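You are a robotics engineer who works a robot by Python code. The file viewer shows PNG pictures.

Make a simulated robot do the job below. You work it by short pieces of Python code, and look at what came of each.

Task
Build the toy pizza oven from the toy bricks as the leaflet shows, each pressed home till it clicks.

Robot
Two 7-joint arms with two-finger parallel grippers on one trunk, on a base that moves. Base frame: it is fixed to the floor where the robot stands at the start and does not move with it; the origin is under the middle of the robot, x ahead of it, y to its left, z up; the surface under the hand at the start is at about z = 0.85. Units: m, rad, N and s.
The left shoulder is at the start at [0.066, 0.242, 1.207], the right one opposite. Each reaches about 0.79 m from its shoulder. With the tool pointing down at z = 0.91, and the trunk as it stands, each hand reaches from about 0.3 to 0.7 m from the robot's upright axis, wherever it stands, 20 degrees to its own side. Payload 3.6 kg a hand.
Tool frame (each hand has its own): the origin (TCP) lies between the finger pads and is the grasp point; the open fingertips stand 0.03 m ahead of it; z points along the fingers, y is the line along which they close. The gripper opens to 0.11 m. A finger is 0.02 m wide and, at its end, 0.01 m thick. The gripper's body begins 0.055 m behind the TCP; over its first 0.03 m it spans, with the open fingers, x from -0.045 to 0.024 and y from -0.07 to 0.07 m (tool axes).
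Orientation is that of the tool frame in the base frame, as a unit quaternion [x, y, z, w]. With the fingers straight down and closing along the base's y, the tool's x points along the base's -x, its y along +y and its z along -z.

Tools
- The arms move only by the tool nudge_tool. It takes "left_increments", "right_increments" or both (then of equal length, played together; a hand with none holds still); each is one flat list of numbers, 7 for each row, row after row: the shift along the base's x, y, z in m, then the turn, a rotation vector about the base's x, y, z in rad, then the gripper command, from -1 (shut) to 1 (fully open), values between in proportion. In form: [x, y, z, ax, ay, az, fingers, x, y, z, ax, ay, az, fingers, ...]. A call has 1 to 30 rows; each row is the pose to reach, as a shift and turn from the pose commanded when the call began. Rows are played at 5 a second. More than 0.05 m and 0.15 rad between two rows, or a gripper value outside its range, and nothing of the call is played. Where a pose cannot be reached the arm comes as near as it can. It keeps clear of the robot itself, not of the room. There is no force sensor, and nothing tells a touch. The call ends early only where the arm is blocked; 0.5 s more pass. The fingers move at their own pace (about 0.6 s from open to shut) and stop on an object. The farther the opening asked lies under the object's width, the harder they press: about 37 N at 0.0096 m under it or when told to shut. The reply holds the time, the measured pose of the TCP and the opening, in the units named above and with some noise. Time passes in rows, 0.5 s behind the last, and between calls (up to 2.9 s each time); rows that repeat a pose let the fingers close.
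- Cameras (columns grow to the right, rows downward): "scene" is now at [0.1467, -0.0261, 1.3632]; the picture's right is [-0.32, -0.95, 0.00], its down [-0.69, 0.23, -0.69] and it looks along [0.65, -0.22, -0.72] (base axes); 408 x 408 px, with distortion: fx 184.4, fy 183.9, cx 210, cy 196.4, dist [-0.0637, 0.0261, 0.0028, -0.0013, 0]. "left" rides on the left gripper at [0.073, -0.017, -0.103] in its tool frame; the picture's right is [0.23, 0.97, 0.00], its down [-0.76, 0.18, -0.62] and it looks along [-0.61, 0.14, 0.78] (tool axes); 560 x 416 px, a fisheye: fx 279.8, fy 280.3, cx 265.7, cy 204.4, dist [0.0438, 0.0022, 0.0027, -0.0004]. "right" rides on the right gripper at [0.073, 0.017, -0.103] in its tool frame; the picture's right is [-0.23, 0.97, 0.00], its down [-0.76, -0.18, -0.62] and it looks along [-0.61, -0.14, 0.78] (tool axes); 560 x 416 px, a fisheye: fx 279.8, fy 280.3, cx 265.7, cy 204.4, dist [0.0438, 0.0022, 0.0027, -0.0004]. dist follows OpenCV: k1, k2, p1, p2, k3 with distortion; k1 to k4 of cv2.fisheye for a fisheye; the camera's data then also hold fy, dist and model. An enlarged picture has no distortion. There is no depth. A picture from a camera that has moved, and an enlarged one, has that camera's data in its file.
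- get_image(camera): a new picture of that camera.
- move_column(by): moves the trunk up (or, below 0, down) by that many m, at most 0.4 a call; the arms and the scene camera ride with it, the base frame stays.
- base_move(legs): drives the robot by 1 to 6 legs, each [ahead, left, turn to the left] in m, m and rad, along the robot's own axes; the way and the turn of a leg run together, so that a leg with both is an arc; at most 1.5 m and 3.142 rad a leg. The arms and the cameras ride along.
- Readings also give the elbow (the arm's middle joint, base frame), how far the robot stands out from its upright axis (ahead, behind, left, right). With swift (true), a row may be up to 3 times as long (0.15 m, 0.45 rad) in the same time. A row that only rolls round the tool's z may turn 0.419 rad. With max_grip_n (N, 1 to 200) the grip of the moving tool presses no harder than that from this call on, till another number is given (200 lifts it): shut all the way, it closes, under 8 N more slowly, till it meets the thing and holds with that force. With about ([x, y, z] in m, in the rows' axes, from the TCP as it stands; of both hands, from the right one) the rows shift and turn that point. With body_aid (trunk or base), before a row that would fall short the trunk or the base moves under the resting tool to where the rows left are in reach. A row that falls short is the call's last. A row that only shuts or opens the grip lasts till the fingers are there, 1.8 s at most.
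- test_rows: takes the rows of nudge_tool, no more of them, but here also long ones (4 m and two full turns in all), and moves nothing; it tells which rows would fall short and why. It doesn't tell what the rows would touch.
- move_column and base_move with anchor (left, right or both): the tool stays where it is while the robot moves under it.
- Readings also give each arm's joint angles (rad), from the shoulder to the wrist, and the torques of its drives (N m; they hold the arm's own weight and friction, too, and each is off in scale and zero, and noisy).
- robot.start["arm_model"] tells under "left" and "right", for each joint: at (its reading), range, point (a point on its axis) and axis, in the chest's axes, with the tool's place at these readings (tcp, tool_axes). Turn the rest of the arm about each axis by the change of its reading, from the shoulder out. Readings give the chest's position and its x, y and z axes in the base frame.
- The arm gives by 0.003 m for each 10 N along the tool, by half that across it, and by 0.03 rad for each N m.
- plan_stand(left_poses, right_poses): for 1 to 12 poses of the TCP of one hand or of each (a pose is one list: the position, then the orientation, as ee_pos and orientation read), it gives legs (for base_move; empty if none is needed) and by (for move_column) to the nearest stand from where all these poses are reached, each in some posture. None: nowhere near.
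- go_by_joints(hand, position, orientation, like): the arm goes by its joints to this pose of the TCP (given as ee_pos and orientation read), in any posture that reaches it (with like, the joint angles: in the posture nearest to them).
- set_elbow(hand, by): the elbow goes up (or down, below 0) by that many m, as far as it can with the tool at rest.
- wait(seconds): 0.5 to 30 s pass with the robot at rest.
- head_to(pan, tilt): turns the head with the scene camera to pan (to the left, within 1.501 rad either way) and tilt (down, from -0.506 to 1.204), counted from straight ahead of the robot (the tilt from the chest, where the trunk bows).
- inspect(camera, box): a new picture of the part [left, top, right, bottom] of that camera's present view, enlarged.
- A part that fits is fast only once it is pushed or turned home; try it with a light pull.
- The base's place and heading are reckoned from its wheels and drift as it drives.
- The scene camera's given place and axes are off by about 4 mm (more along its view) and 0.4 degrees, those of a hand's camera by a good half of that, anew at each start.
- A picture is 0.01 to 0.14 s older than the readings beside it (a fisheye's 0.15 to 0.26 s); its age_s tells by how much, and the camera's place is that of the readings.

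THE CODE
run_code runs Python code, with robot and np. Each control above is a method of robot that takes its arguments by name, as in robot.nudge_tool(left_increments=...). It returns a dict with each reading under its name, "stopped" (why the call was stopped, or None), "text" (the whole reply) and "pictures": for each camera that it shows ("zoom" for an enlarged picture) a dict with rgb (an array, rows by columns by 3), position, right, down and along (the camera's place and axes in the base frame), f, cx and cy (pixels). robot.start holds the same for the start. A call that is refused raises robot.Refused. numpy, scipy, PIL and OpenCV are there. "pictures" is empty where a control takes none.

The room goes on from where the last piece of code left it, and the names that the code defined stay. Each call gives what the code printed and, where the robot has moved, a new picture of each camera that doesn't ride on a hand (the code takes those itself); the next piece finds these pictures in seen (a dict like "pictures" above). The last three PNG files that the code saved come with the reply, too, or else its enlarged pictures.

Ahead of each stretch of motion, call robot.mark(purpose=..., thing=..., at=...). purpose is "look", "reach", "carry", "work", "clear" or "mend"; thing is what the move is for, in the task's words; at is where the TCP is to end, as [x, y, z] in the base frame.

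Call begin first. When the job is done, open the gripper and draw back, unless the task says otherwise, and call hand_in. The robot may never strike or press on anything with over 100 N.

Request:
begin()

```text
The code runs in /workdir/runs/start0.
t: 0.0
left_ee_pos: [0.4109, -0.0153, 1.1477]
left_orientation: [-0.001, 1.0, 0.0, 0.0]
left_gripper_width: 0.1098
left_joint angles: [2.108, 0.18, -1.623, 1.653, -1.778, 1.899, -2.29]
left_joint torques: [10.97, 3.04, 6.74, -3.55, 0.22, -0.08, -0.01]
left_elbow: [0.3522, 0.2694, 1.3302]
right_ee_pos: [0.2837, -0.3811, 1.094]
right_orientation: [0.0, 1.0, 0.0, 0.0]
right_gripper_width: 0.1102
right_joint angles: [0.456, 2.178, -0.318, 2.412, -1.525, 1.422, -2.991]
right_joint torques: [3.95, 6.15, 4.16, -1.81, 0.01, 0.07, -0.02]
right_elbow: [0.0376, -0.5029, 1.3751]
trunk travel left (down, up): [-0.323, 0.44]
robot x, y, heading: [0.0029, 0.0013, -0.003]
stands out: [0.471, 0.27, 0.321, 0.582]
chest position: [0.0474, -0.0003, 1.2096]
chest axes: [[0.9917, 0.0, -0.1283], [0.0, 1.0, 0.0002], [0.1283, -0.0002, 0.9917]]
head pan, tilt: [-0.325, 0.81]
at 0 s; pictures: scene
```

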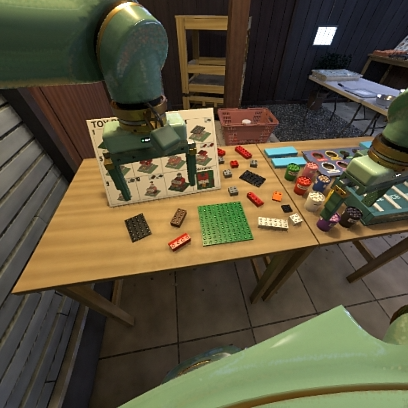

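```python
print(robot.start.keys())
from PIL import Image
def save(p,name,scale=1):
    im=Image.fromarray(p['rgb'])
    if scale!=1: im=im.resize((int(im.width*scale),int(im.height*scale)),Image.LANCZOS)
    im.save(name)
r=robot.inspect(camera='scene',box=[85,100,235,215]); save(r['pictures']['zoom'],'a.png')
print({k:(v if k!='rgb' else v.shape) for k,v in r['pictures']['zoom'].items()})
r=robot.get_image(camera='left'); save(r['pictures']['left'],'b.png',2)
print({k:(v if k!='rgb' else v.shape) for k,v in r['pictures']['left'].items()})
r=robot.get_image(camera='right'); save(r['pictures']['right'],'c.png',2)
print(robot.start['arm_model'])
```

```text
dict_keys(['stopped', 'text', 't', 'left_ee_pos', 'left_orientation', 'left_gripper_width', 'left_joint angles', 'left_joint torques', 'left_elbow', 'right_ee_pos', 'right_orientation', 'right_gripper_width', 'right_joint angles', 'right_joint torques', 'right_elbow', 'trunk travel left (down, up)', 'robot x, y, heading', 'stands out', 'chest position', 'chest axes', 'head pan, tilt', 'pictures', 'arm_model'])
{'position': array([ 0.1467, -0.0261,  1.3632]), 'right': array([-0.3184, -0.948 ,  0.    ]), 'down': array([-0.6871,  0.2308, -0.6889]), 'along': array([ 0.6531, -0.2193, -0.7248]), 'f': 485.5, 'cx': 340.6, 'cy': 311.6, 'age_s': 0.037, 'rgb': (408, 408, 3)}
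{'position': array([ 0.3369, -0.0314,  1.2508]), 'right': array([-2.291e-01,  9.734e-01,  7.000e-04]), 'down': array([0.761 , 0.1786, 0.6237]), 'along': array([ 0.6069,  0.1434, -0.7817]), 'f': 279.8, 'cx': 265.7, 'cy': 204.4, 'fy': 280.3, 'dist': array([ 0.0438,  0.0022,  0.0027, -0.0004]), 'model': 'fisheye', 'age_s': 0.235, 'rgb': (416, 560, 3)}
{'left': {'at': [2.10766, 0.17907, -1.62246, 1.653, -1.77797, 1.89822, -2.28917], 'range': [[-1.15192, 2.96706], [-0.40143, 2.56563], [-2.56563, 2.56563], [0.03491, 2.51327], [-2.86234, 2.86234], [-2.86234, 2.86234], [-3.00197, 3.00197]], 'point': [[0.0195, 0.1739, 0.0002], [0.0195, 0.2419, 0.0002], [0.0986, 0.2586, 0.0473], [0.2885, 0.2689, 0.1586], [0.3235, 0.1801, 0.1739], [0.3449, -0.0146, 0.1749], [0.352, -0.0146, 0.1204]], 'axis': [[0.0, -1.0, 0.0002], [-0.5118, 0.0002, 0.8591], [-0.8454, -0.1782, -0.5036], [0.5032, 0.0506, -0.8627], [-0.1091, 0.994, -0.0053], [0.5822, 0.5702, 0.5796], [-0.1284, 0.0002, 0.9917]], 'slides': [False, False, False, False, False, False, False], 'tcp': [0.3693, -0.0146, -0.0135], 'tool_axes': [[-0.9917, -0.0002, -0.1284], [-0.0001, 1.0, -0.0002], [0.1284, -0.0002, -0.9917]]}, 'right': {'at': [0.45571, 2.178, -0.31782, 2.4117, -1.52612, 1.42244, -2.99115], 'range': [[-1.15192, 2.96706], [-0.40143, 2.56563], [-2.56563, 2.56563], [0.03491, 2.51327], [-2.86234, 2.86234], [-2.86234, 2.86234], [-3.00197, 3.00197]], 'point': [[0.0195, -0.1735, 0.0002], [0.0195, -0.2415, 0.0003], [-0.0041, -0.3184, 0.0482], [-0.0308, -0.5029, 0.1656], [0.0619, -0.4773, 0.156], [0.2247, -0.3807, 0.1058], [0.2318, -0.3807, 0.0512]], 'axis': [[0.0, -1.0, 0.0002], [-0.8978, -0.0001, -0.4404], [-0.2513, -0.8212, 0.5123], [-0.0631, 0.5421, 0.8379], [0.8313, 0.4931, -0.2564], [-0.0643, 0.8562, -0.5126], [0.1282, 0.0001, -0.9917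]], 'slides': [False, False, False, False, False, False, False], 'tcp': [0.2491, -0.3807, -0.0826], 'tool_axes': [[-0.9917, 0.0003, -0.1282], [0.0003, 1.0, 0.0001], [0.1282, 0.0001, -0.9917]]}}
at 0 s; pictures: a.png, b.png, c.png
```

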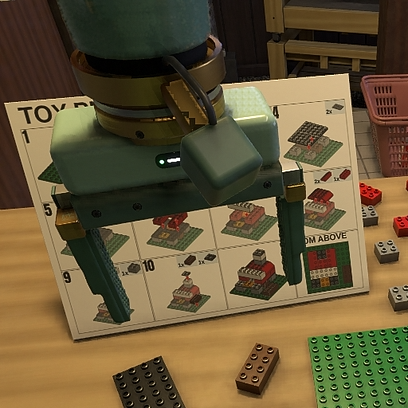

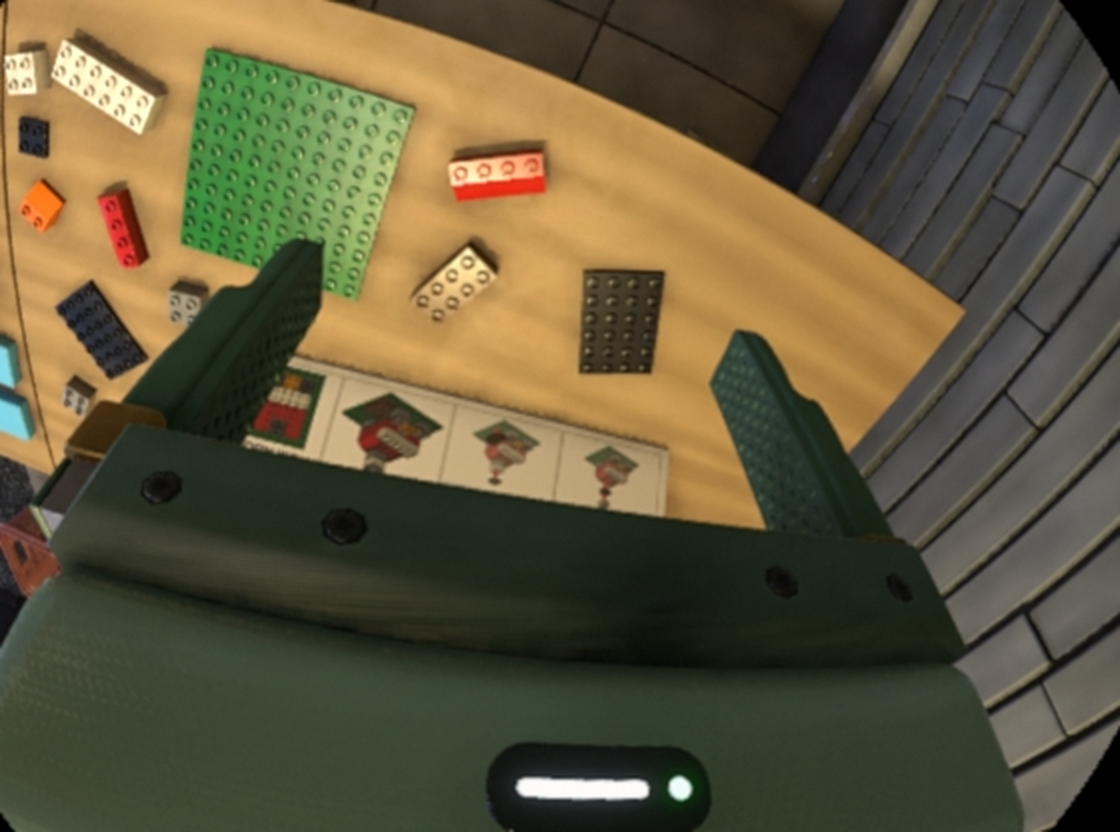

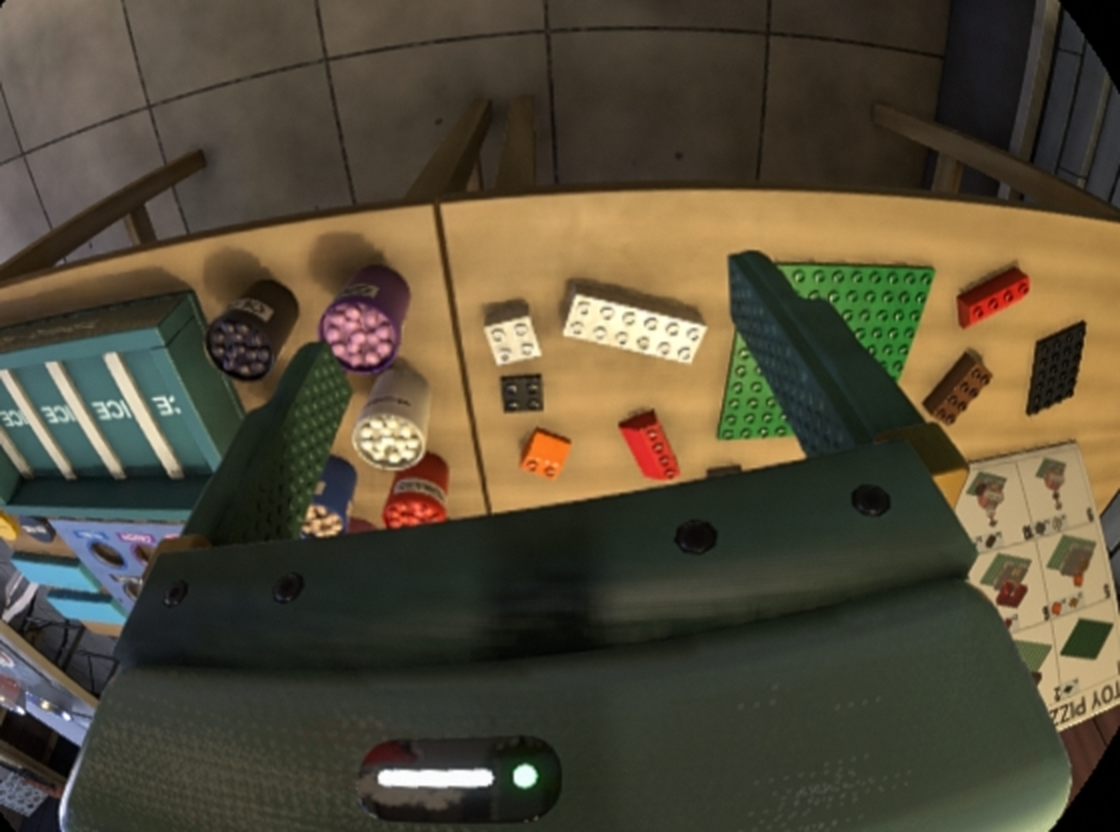

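```python
def zoom(cam,box,name=None,scale=2):
    r=robot.inspect(camera=cam,box=box); p=r['pictures']['zoom']
    if name: save(p,name,scale)
    return p
z1=zoom('scene',[205,135,305,235],'a.png')
z2=zoom('scene',[115,185,195,265],'b.png')
z3=zoom('scene',[160,130,228,198],'c.png')
for z in (z1,z2,z3): print({k:(v if k!='rgb' else v.shape) for k,v in z.items()})
```

```text
{'position': array([ 0.1467, -0.0261,  1.3632]), 'right': array([-0.3184, -0.948 ,  0.    ]), 'down': array([-0.6871,  0.2308, -0.6889]), 'along': array([ 0.6531, -0.2193, -0.7248]), 'f': 733.2, 'cx': 20.1, 'cy': 251.7, 'age_s': 0.037, 'rgb': (408, 408, 3)}
{'position': array([ 0.1467, -0.0261,  1.3632]), 'right': array([-0.3184, -0.948 ,  0.    ]), 'down': array([-0.6871,  0.2308, -0.6889]), 'along': array([ 0.6531, -0.2193, -0.7248]), 'f': 920.6, 'cx': 482.6, 'cy': 58.6, 'age_s': 0.037, 'rgb': (408, 408, 3)}
{'position': array([ 0.1467, -0.0261,  1.3632]), 'right': array([-0.3184, -0.948 ,  0.    ]), 'down': array([-0.6871,  0.2308, -0.6889]), 'along': array([ 0.6531, -0.2193, -0.7248]), 'f': 1086.7, 'cx': 299.4, 'cy': 398.3, 'age_s': 0.037, 'rgb': (408, 408, 3)}
at 0 s; pictures: a.png, b.png, c.png
```

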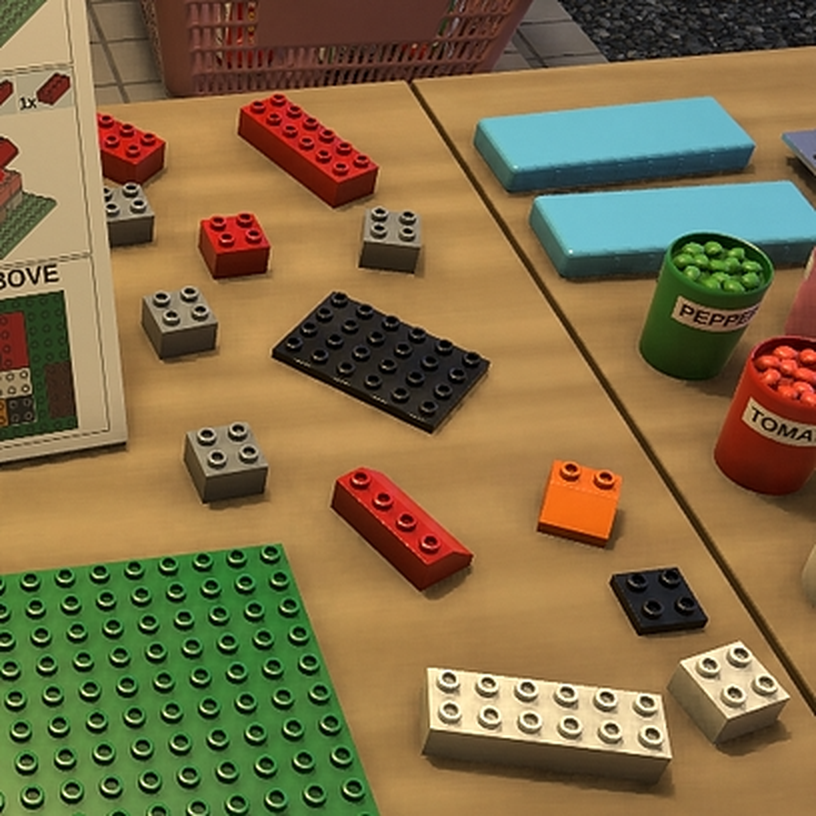

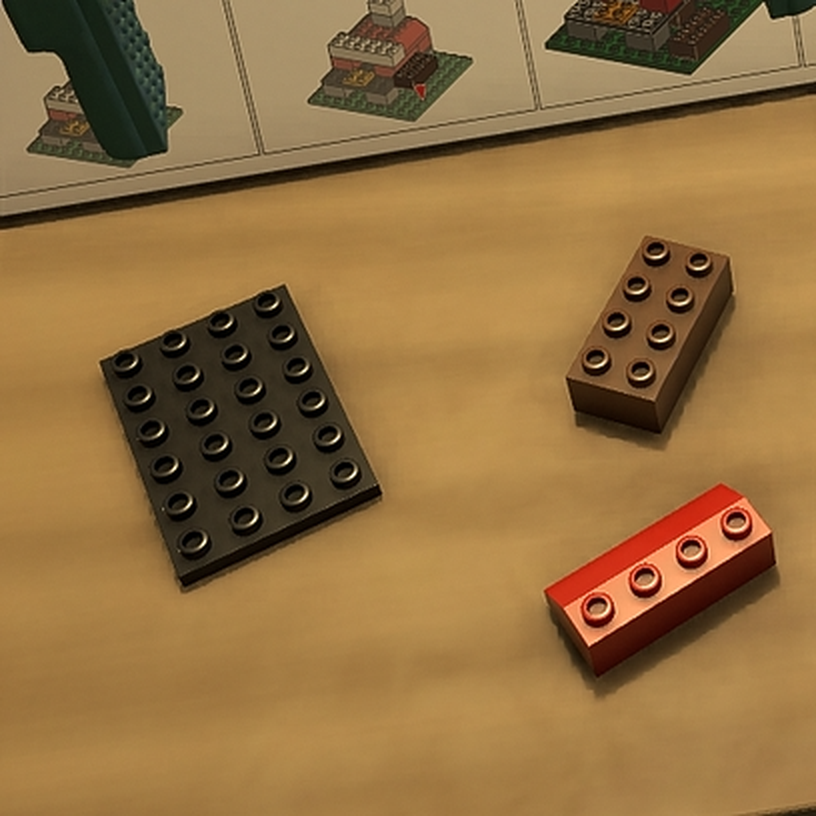

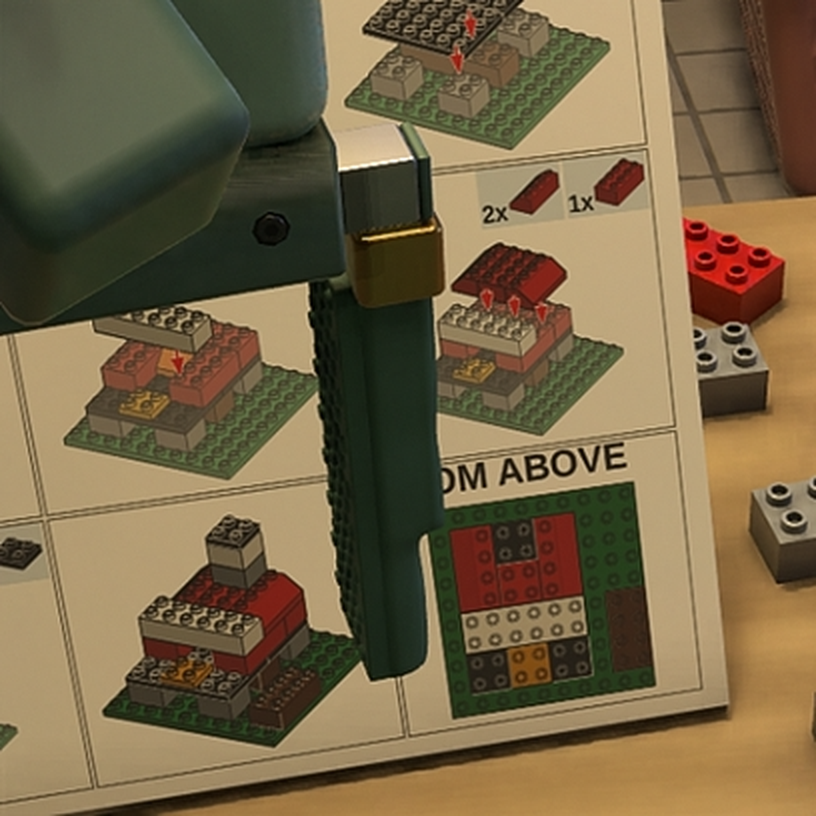

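```python
import time, cv2
from scipy.spatial.transform import Rotation as Rot
np.set_printoptions(precision=4,suppress=True,linewidth=160)
def camR(p):
    M=np.array([p['right'],p['down'],p['along']],float)
    U,S,Vt=np.linalg.svd(M); return U@Vt
def KK(p): return np.array([[p['f'],0,p['cx']],[0,p.get('fy',p['f']),p['cy']],[0,0,1.]])
def proj(p,P):
    P=np.atleast_2d(np.array(P,float)); c=(P-np.array(p['position']))@camR(p).T
    K=KK(p)
    if p.get('model')=='fisheye':
        return cv2.fisheye.projectPoints(c[None],np.zeros(3),np.zeros(3),K,np.array(p['dist'],float))[0][0]
    if 'dist' in p:
        return cv2.projectPoints(c,np.zeros(3),np.zeros(3),K,np.array(p['dist'],float))[0][:,0]
    return c[:,:2]/c[:,2:]*[K[0,0],K[1,1]]+K[:2,2]
def rays(p,uv):
    uv=np.atleast_2d(np.array(uv,float)); K=KK(p)
    if p.get('model')=='fisheye': n=cv2.fisheye.undistortPoints(uv[None],K,np.array(p['dist'],float))[0]
    elif 'dist' in p: n=cv2.undistortPoints(uv[:,None],K,np.array(p['dist'],float))[:,0]
    else: n=(uv-K[:2,2])/[K[0,0],K[1,1]]
    d=np.c_[n,np.ones(len(n))]@camR(p); return d/np.linalg.norm(d,axis=1)[:,None]
def onz(p,uv,z):
    d=rays(p,uv); o=np.array(p['position']); return o+d*((z-o[2])/d[:,2])[:,None]
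def tri(obs):
    A=np.zeros((3,3));b=np.zeros(3)
    for p,uv in obs:
        d=rays(p,uv)[0];M=np.eye(3)-np.outer(d,d);A+=M;b+=M@np.array(p['position'])
    X=np.linalg.solve(A,b)
    return X,[np.linalg.norm(np.cross(X-np.array(p['position']),rays(p,uv)[0])) for p,uv in obs]
S0=robot.get_image(camera='scene')['pictures']['scene']
L0=robot.get_image(camera='left')['pictures']['left']
R0=robot.get_image(camera='right')['pictures']['right']
print(onz(S0,[[108,207],[220,190],[198,206],[240,202],[253,238],[204,246],[12,293],[318,245],[262,142],[85,158]],0.85))
print(tri([(S0,[253,238]),(L0,[104,24.5])]))
print(tri([(S0,[240,202]),(L0,[90.5,122]),(R0,[359,219])]))
print(tri([(S0,[204,246]),(L0,[207.5,54]),(R0,[467,134])]))
z1=zoom('left',[110,160,230,280],'a.png')
z2=zoom('left',[220,170,340,290],'b.png')
z3=zoom('right',[460,215,560,365],'c.png')
for z in (z1,z2,z3): print({k:(v if k!='rgb' else v.shape) for k,v in z.items()})
```

```text
[[ 0.6785  0.193   0.85  ]
 [ 0.6298 -0.2303  0.85  ]
 [ 0.577  -0.1243  0.85  ]
 [ 0.546  -0.2785  0.85  ]
 [ 0.3925 -0.2528  0.85  ]
 [ 0.4158 -0.0971  0.85  ]
 [ 0.4446  0.4205  0.85  ]
 [ 0.303  -0.4353  0.85  ]
 [ 0.9077 -0.5803  0.85  ]
 [ 1.0578  0.3212  0.85  ]]
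(array([ 0.3805, -0.2417,  0.8751]), [np.float64(2.786132919055715e-05), np.float64(2.7861329190423337e-05)])
(array([ 0.5411, -0.2781,  0.8557]), [np.float64(0.0023426829141741374), np.float64(0.0018841259692985403), np.float64(0.0005785412868539153)])
(array([ 0.41  , -0.0961,  0.8568]), [np.float64(0.002003344866094997), np.float64(0.002193119932054213), np.float64(0.0009084801233864307)])
{'position': array([ 0.3369, -0.0314,  1.2508]), 'right': array([-0.2291,  0.9734,  0.0007]), 'down': array([0.761 , 0.1786, 0.6237]), 'along': array([ 0.6069,  0.1434, -0.7817]), 'f': 1124.1, 'cx': 703.9, 'cy': 207.7, 'age_s': 0.235, 'rgb': (560, 560, 3)}
{'position': array([ 0.3369, -0.0314,  1.2508]), 'right': array([-0.2291,  0.9734,  0.0007]), 'down': array([0.761 , 0.1786, 0.6237]), 'along': array([ 0.6069,  0.1434, -0.7817]), 'f': 1249.7, 'cx': 211.4, 'cy': 158.1, 'age_s': 0.235, 'rgb': (560, 560, 3)}
{'position': array([ 0.2088, -0.3635,  1.1981]), 'right': array([ 0.2259,  0.9742, -0.0004]), 'down': array([ 0.7619, -0.1764,  0.6233]), 'along': array([ 0.6072, -0.141 , -0.782 ]), 'f': 266.6, 'cx': -12.0, 'cy': -12.0, 'age_s': 0.178, 'rgb': (560, 560, 3)}
at 0 s; pictures: a.png, b.png, c.png
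```

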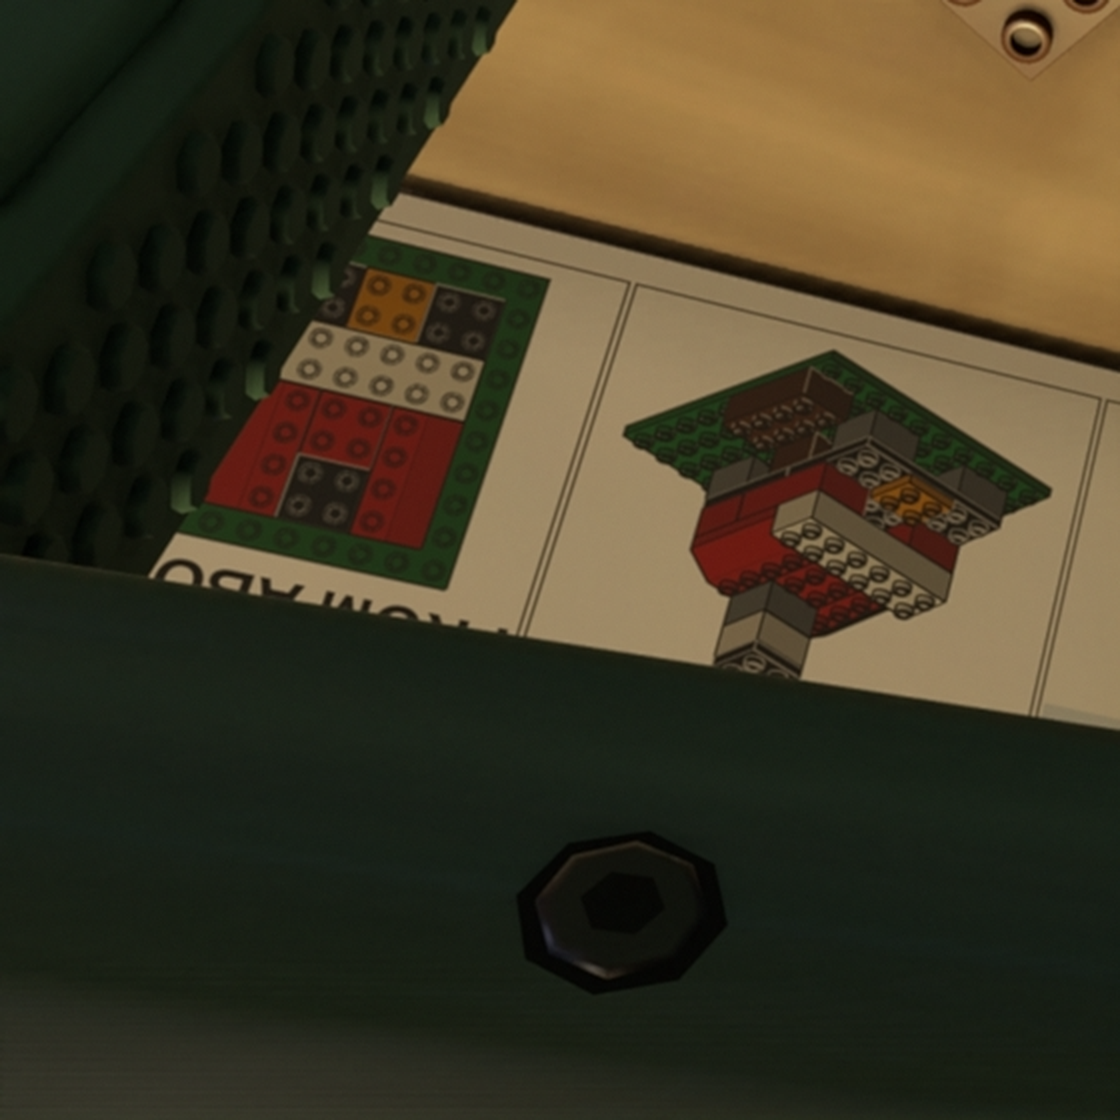

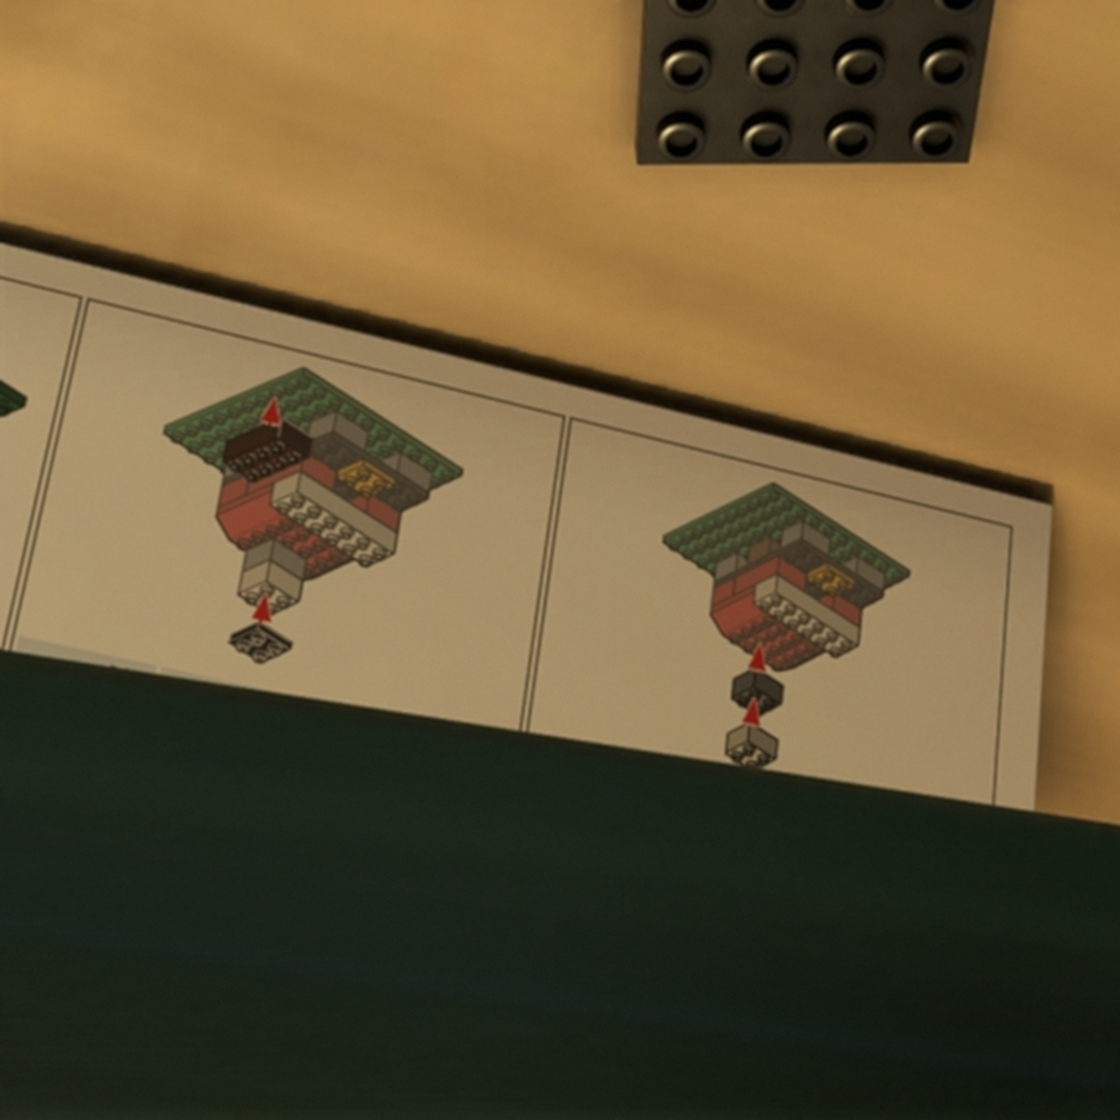

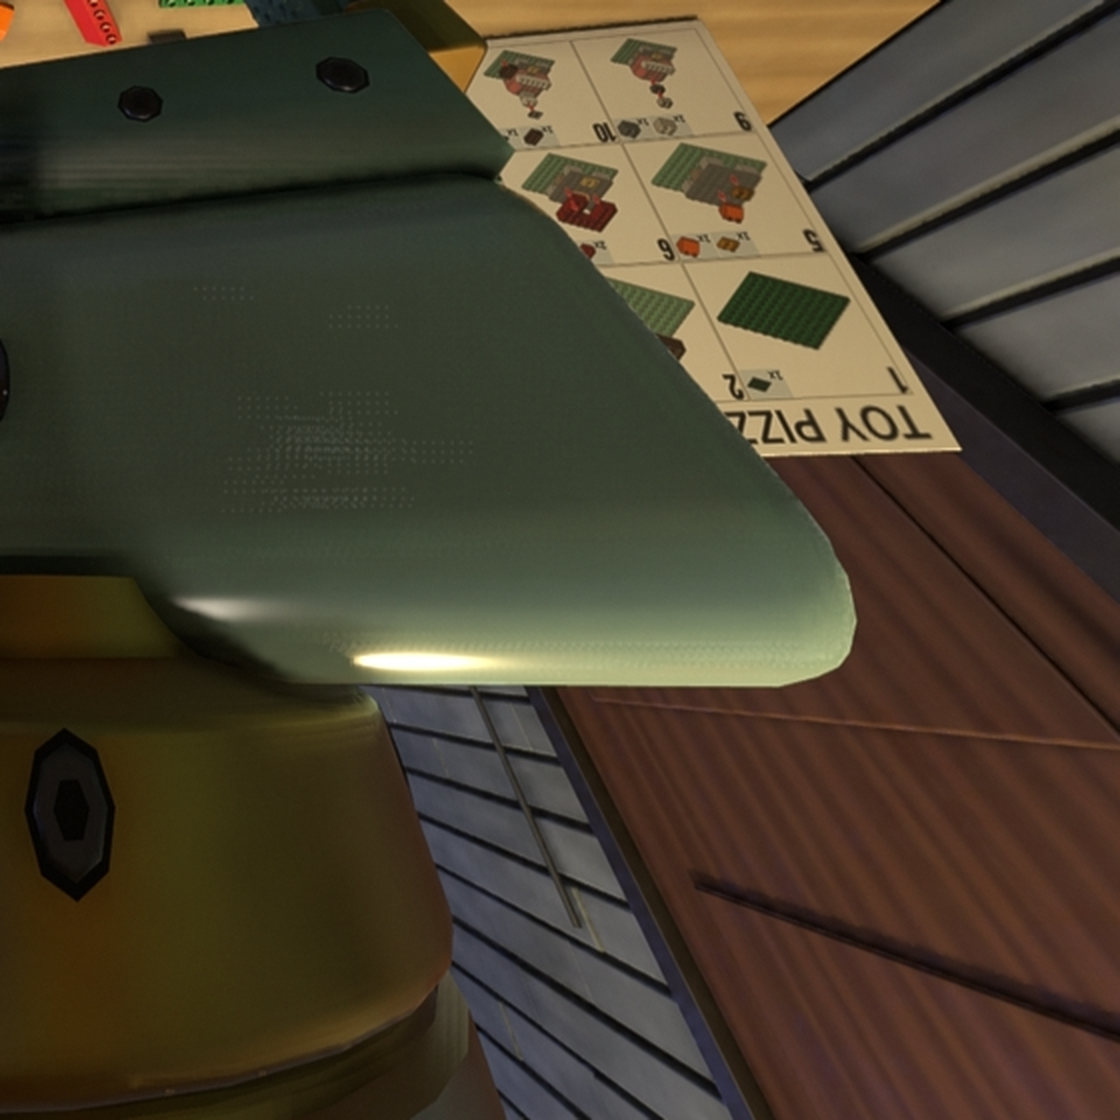

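```python
from scipy.spatial.transform import Slerp
last=dict(robot.start)
CMD={h:dict(p=np.array(robot.start[h+'_ee_pos'],float),R=Rot.from_quat(robot.start[h+'_orientation']),g=1.0) for h in ('left','right')}
def Rdown(yaw,tilt=0.0):
    # yaw 0: fingers close along base y, camera on the robot's side (-x)
    return Rot.from_rotvec([0,0,yaw])*Rot.from_rotvec([0,-tilt,0])*Rot.from_quat([0,1,0,0])
def rows_of(h,poses):
    c=CMD[h]; out=[]
    for p,R,g in poses:
        out+=list(np.array(p)-c['p'])+list((R*c['R'].inv()).as_rotvec())+[float(np.clip(g,-1,1))]
    return [float(x) for x in out]
def path(h,wps,vmax=0.04,wmax=0.13,start=None):
    # wps: list of (p,R,g[,vmax]); straight pieces, evenly stepped
    c=start or CMD[h]; p0,R0_,g0=c['p'],c['R'],c['g']; out=[]
    for w in wps:
        p,R,g=np.array(w[0],float),w[1],w[2]; v=w[3] if len(w)>3 else vmax
        if R is None: R=R0_
        if g is None: g=g0
        rv=(R*R0_.inv()).as_rotvec()
        n=max(1,int(np.ceil(max(np.linalg.norm(p-p0)/v,np.linalg.norm(rv)/wmax)-1e-6)))
        for i in range(1,n+1):
            s=i/n; out.append((p0+(p-p0)*s,Rot.from_rotvec(rv*s)*R0_,g0+(g-g0)*s))
        p0,R0_,g0=p,R,g
    return out
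def state(r,h):
    return np.array(r[h+'_ee_pos']),Rot.from_quat(r[h+'_orientation']),r[h+'_gripper_width']
def report(r,h):
    p,R,w=state(r,h); c=CMD[h]
    print(h,'t',r['t'],'pos',p,'err mm',(p-c['p'])*1000,'rot err',(R*c['R'].inv()).as_rotvec(),'w',w,'stopped',r['stopped'])
def play(h,poses,quiet=False,**kw):
    global last
    for i in range(0,len(poses),30):
        ch=poses[i:i+30]
        r=robot.nudge_tool(**{h+'_increments':rows_of(h,ch)},**kw); last=r
        CMD[h].update(p=np.array(ch[-1][0]),R=ch[-1][1],g=ch[-1][2])
        if r['stopped']:
            print('STOPPED',r['text']); break
    if not quiet: report(r,h)
    return r
def test(h,poses):
    r=robot.test_rows(**{h+'_increments':rows_of(h,poses)}); return r['text']
ps=path('left',[([0.38,0.20,1.12],Rdown(0),1)])
print(test('left',ps))
robot.mark(purpose='look',thing='leaflet',at=[0.38,0.20,1.12])
r=play('left',ps)
print(r['text'],r['pictures'].keys())
```

```text
every row is in reach
left t 2.3 pos [0.3792 0.2007 1.123 ] err mm [-0.8  0.7  3. ] rot err [0.    0.    0.002] w 0.1098 stopped None
t: 2.3
left_ee_pos: [0.3792, 0.2007, 1.123]
left_orientation: [-0.001, 1.0, 0.0, 0.0]
left_gripper_width: 0.1098
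left_joint angles: [2.169, 0.888, -1.74, 2.168, -1.833, 1.915, -2.505]
left_joint torques: [9.39, -1.46, 6.26, -2.67, 0.25, -0.08, -0.05]
left_elbow: [0.2644, 0.4641, 1.3004]
right_ee_pos: [0.2836, -0.3808, 1.094]
right_orientation: [0.0, 1.0, 0.0, -0.001]
right_gripper_width: 0.1102
right_joint angles: [0.456, 2.178, -0.316, 2.412, -1.525, 1.422, -2.99]
right_joint torques: [3.15, 6.36, 4.2, -1.8, 0.01, 0.08, -0.05]
right_elbow: [0.0376, -0.5029, 1.3751]
left joints allow a turn about the tool's z of: [0.524, -5.934]
trunk travel left (down, up): [-0.323, 0.44]
robot x, y, heading: [0.0029, 0.0013, -0.003]
stands out: [0.437, 0.27, 0.531, 0.582]
chest position: [0.0474, -0.0004, 1.2096]
chest axes: [[0.9917, 0.0001, -0.1284], [0.0, 1.0, 0.0002], [0.1284, -0.0002, 0.9917]]
head pan, tilt: [-0.325, 0.81] dict_keys([])
at 2 s; pictures: scene
```

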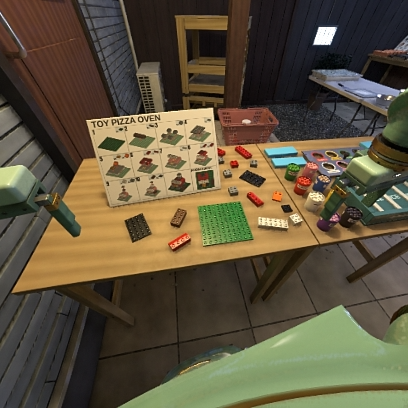

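```python
S1=seen['scene']
zl=zoom('scene',[85,100,225,215],'a.png',2.5)
zA=zoom('scene',[88,112,156,180],'b.png',2.8)
zB=zoom('scene',[150,108,218,176],'c.png',2.8)
```

```text
at 2 s; pictures: a.png, b.png, c.png
```

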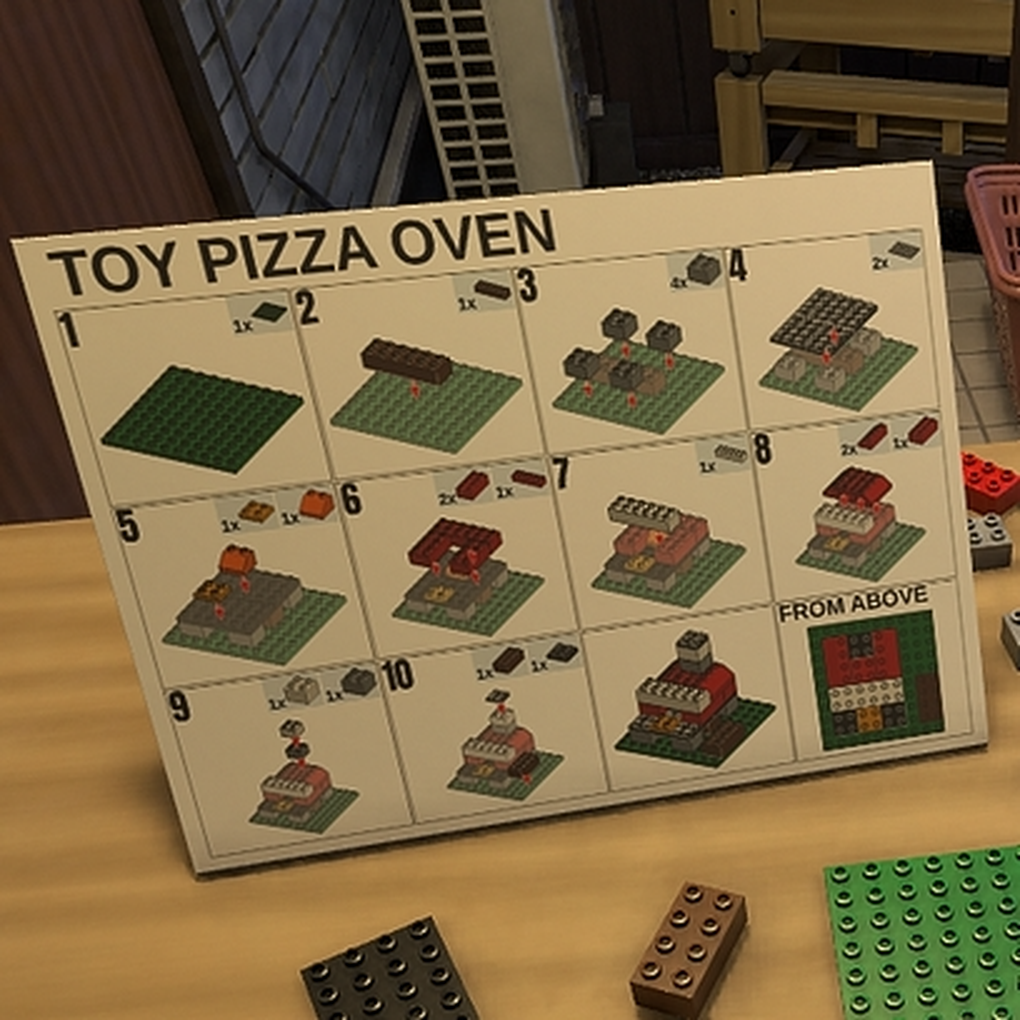

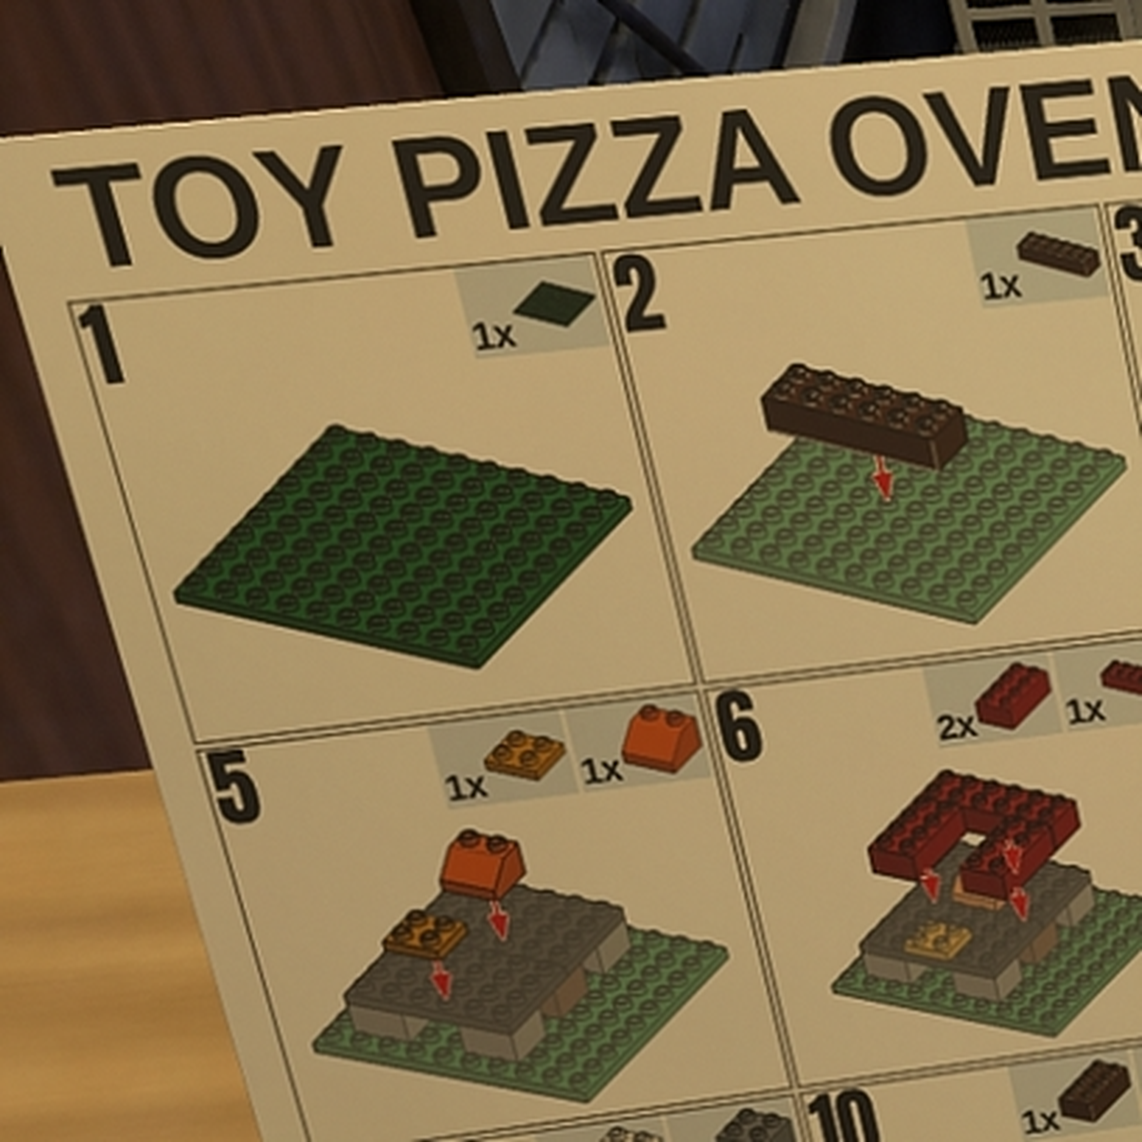

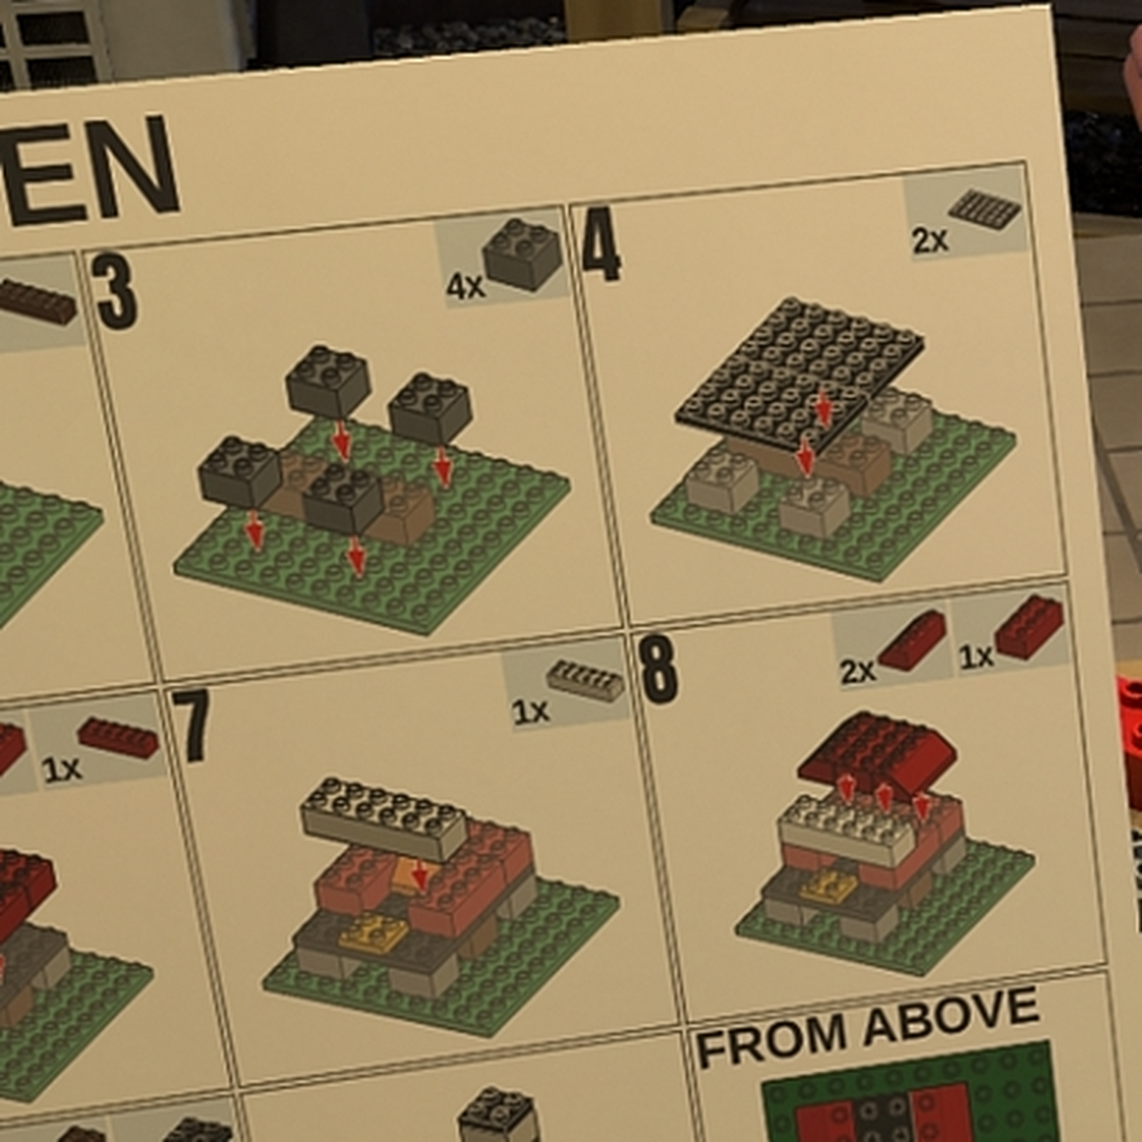

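```python
zC=zoom('scene',[98,146,166,214],'a.png',2.8)
zD=zoom('scene',[158,132,226,200],'b.png',2.8)
zE=zoom('scene',[205,132,273,200],'c.png',2.8)
```

```text
at 2 s; pictures: a.png, b.png, c.png
```

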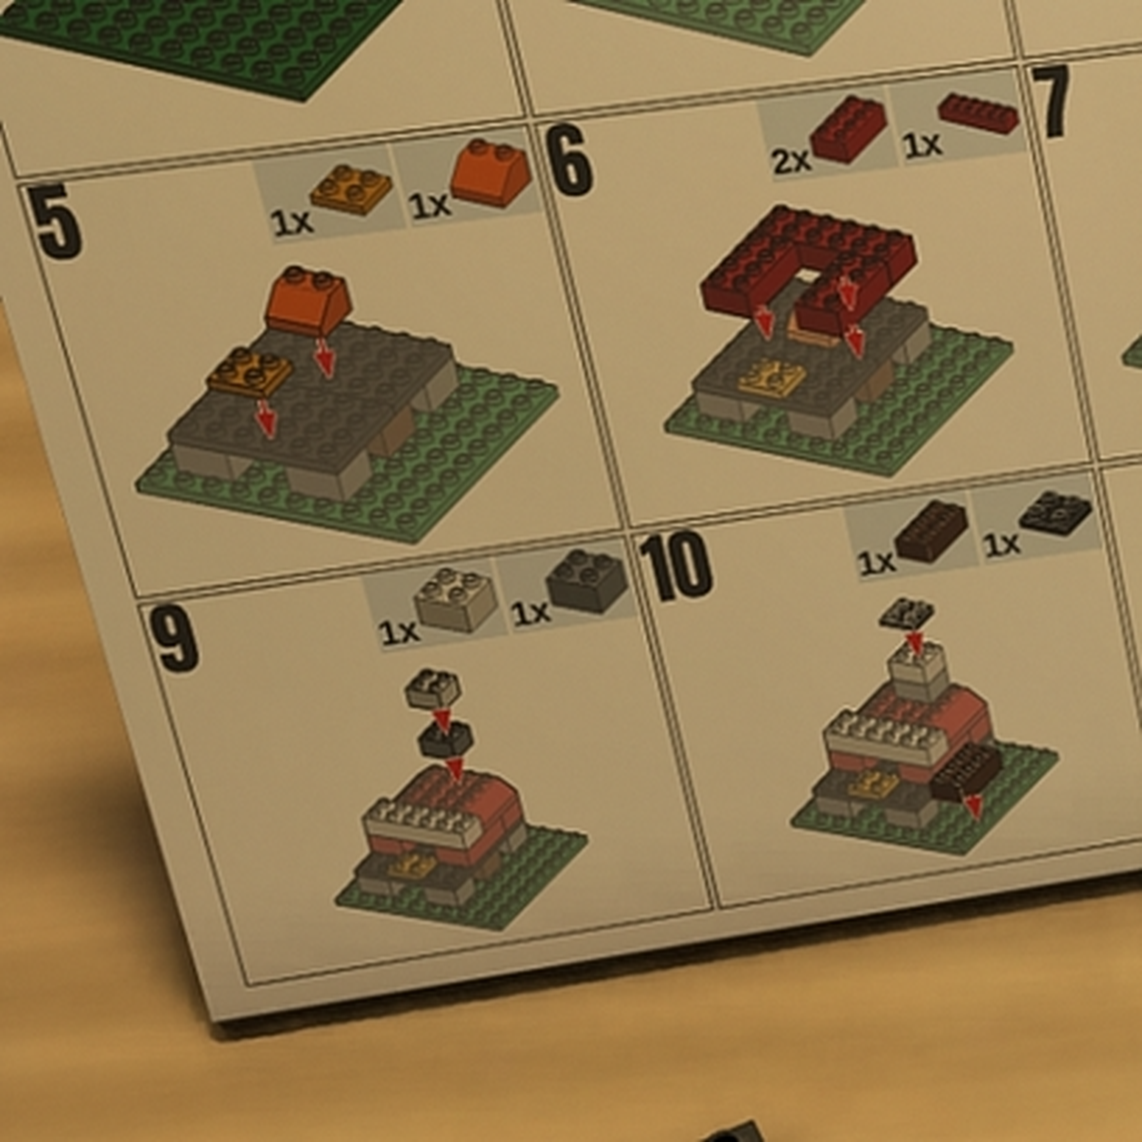

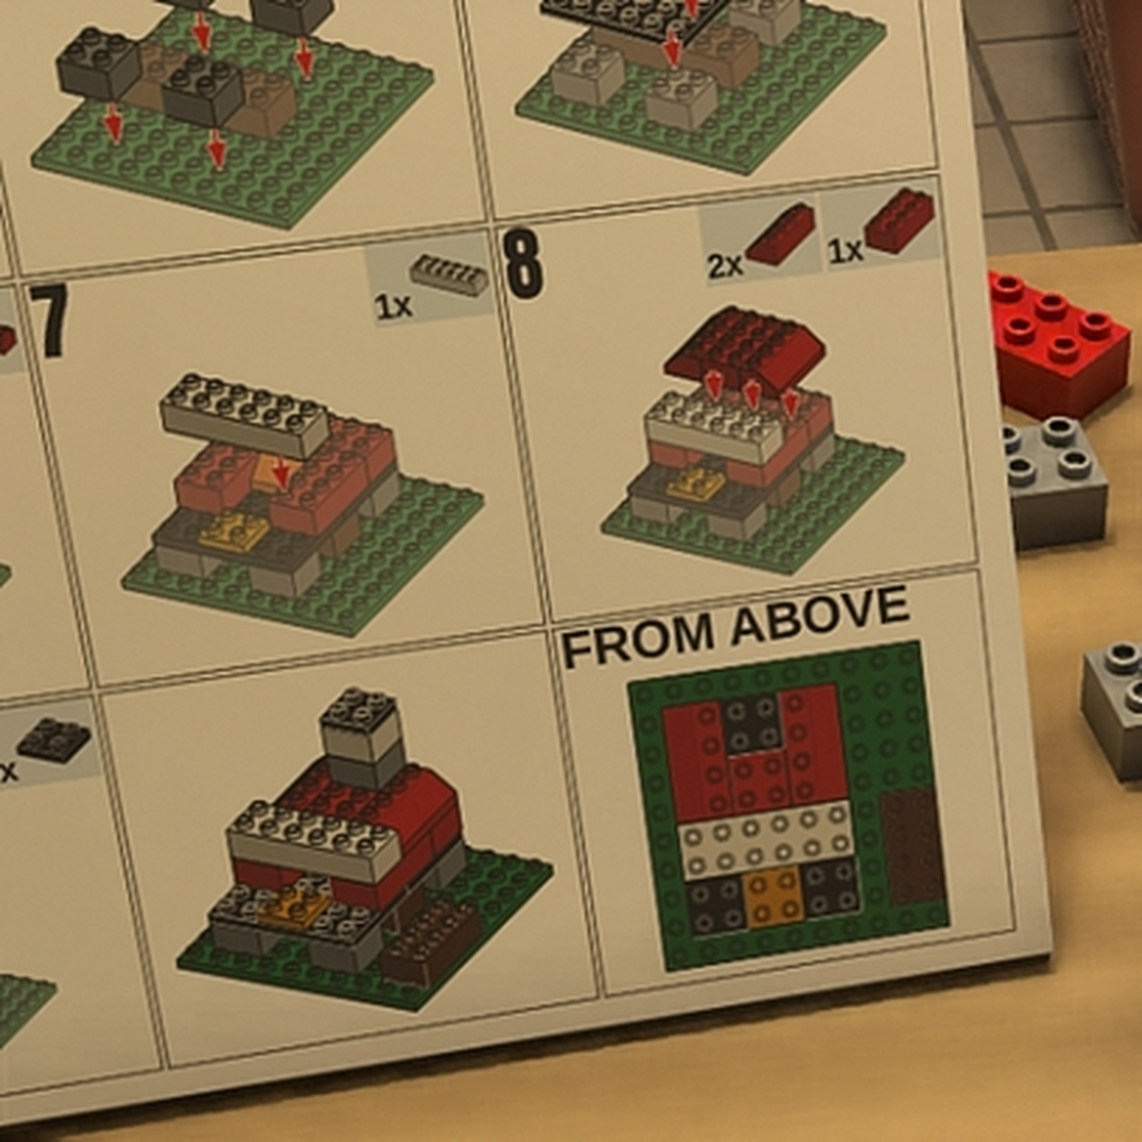

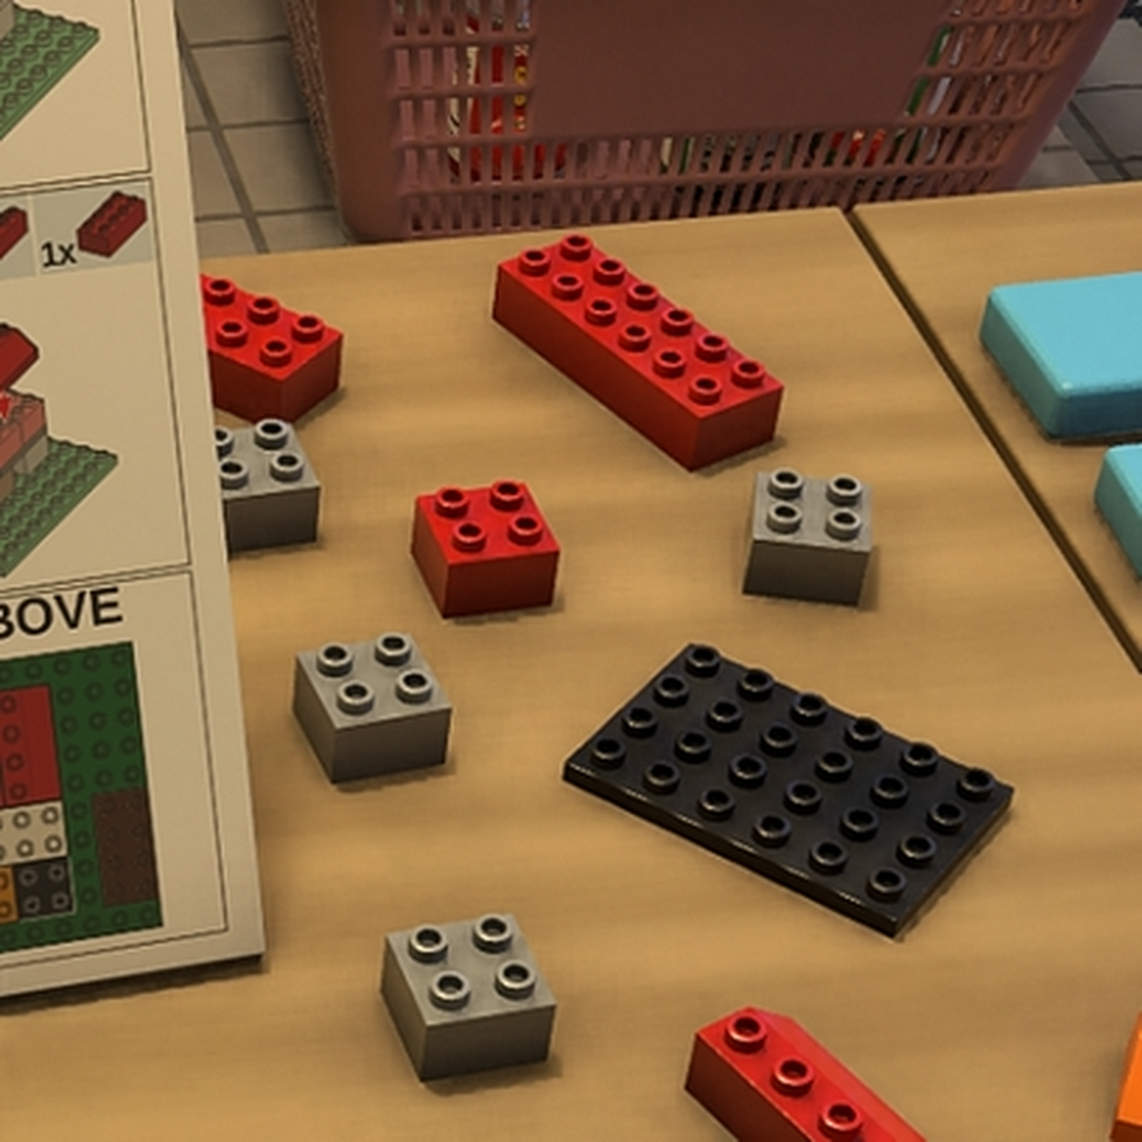

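```python
L1=robot.get_image(camera='left')['pictures']['left']; save(L1,'a.png',2)
save(S1,'b.png',2.8)
zF=zoom('scene',[255,130,408,260],'c.png',2.5)
print(L1['position'])
```

```text
[0.3048 0.1822 1.2263]
at 2 s; pictures: a.png, b.png, c.png
```

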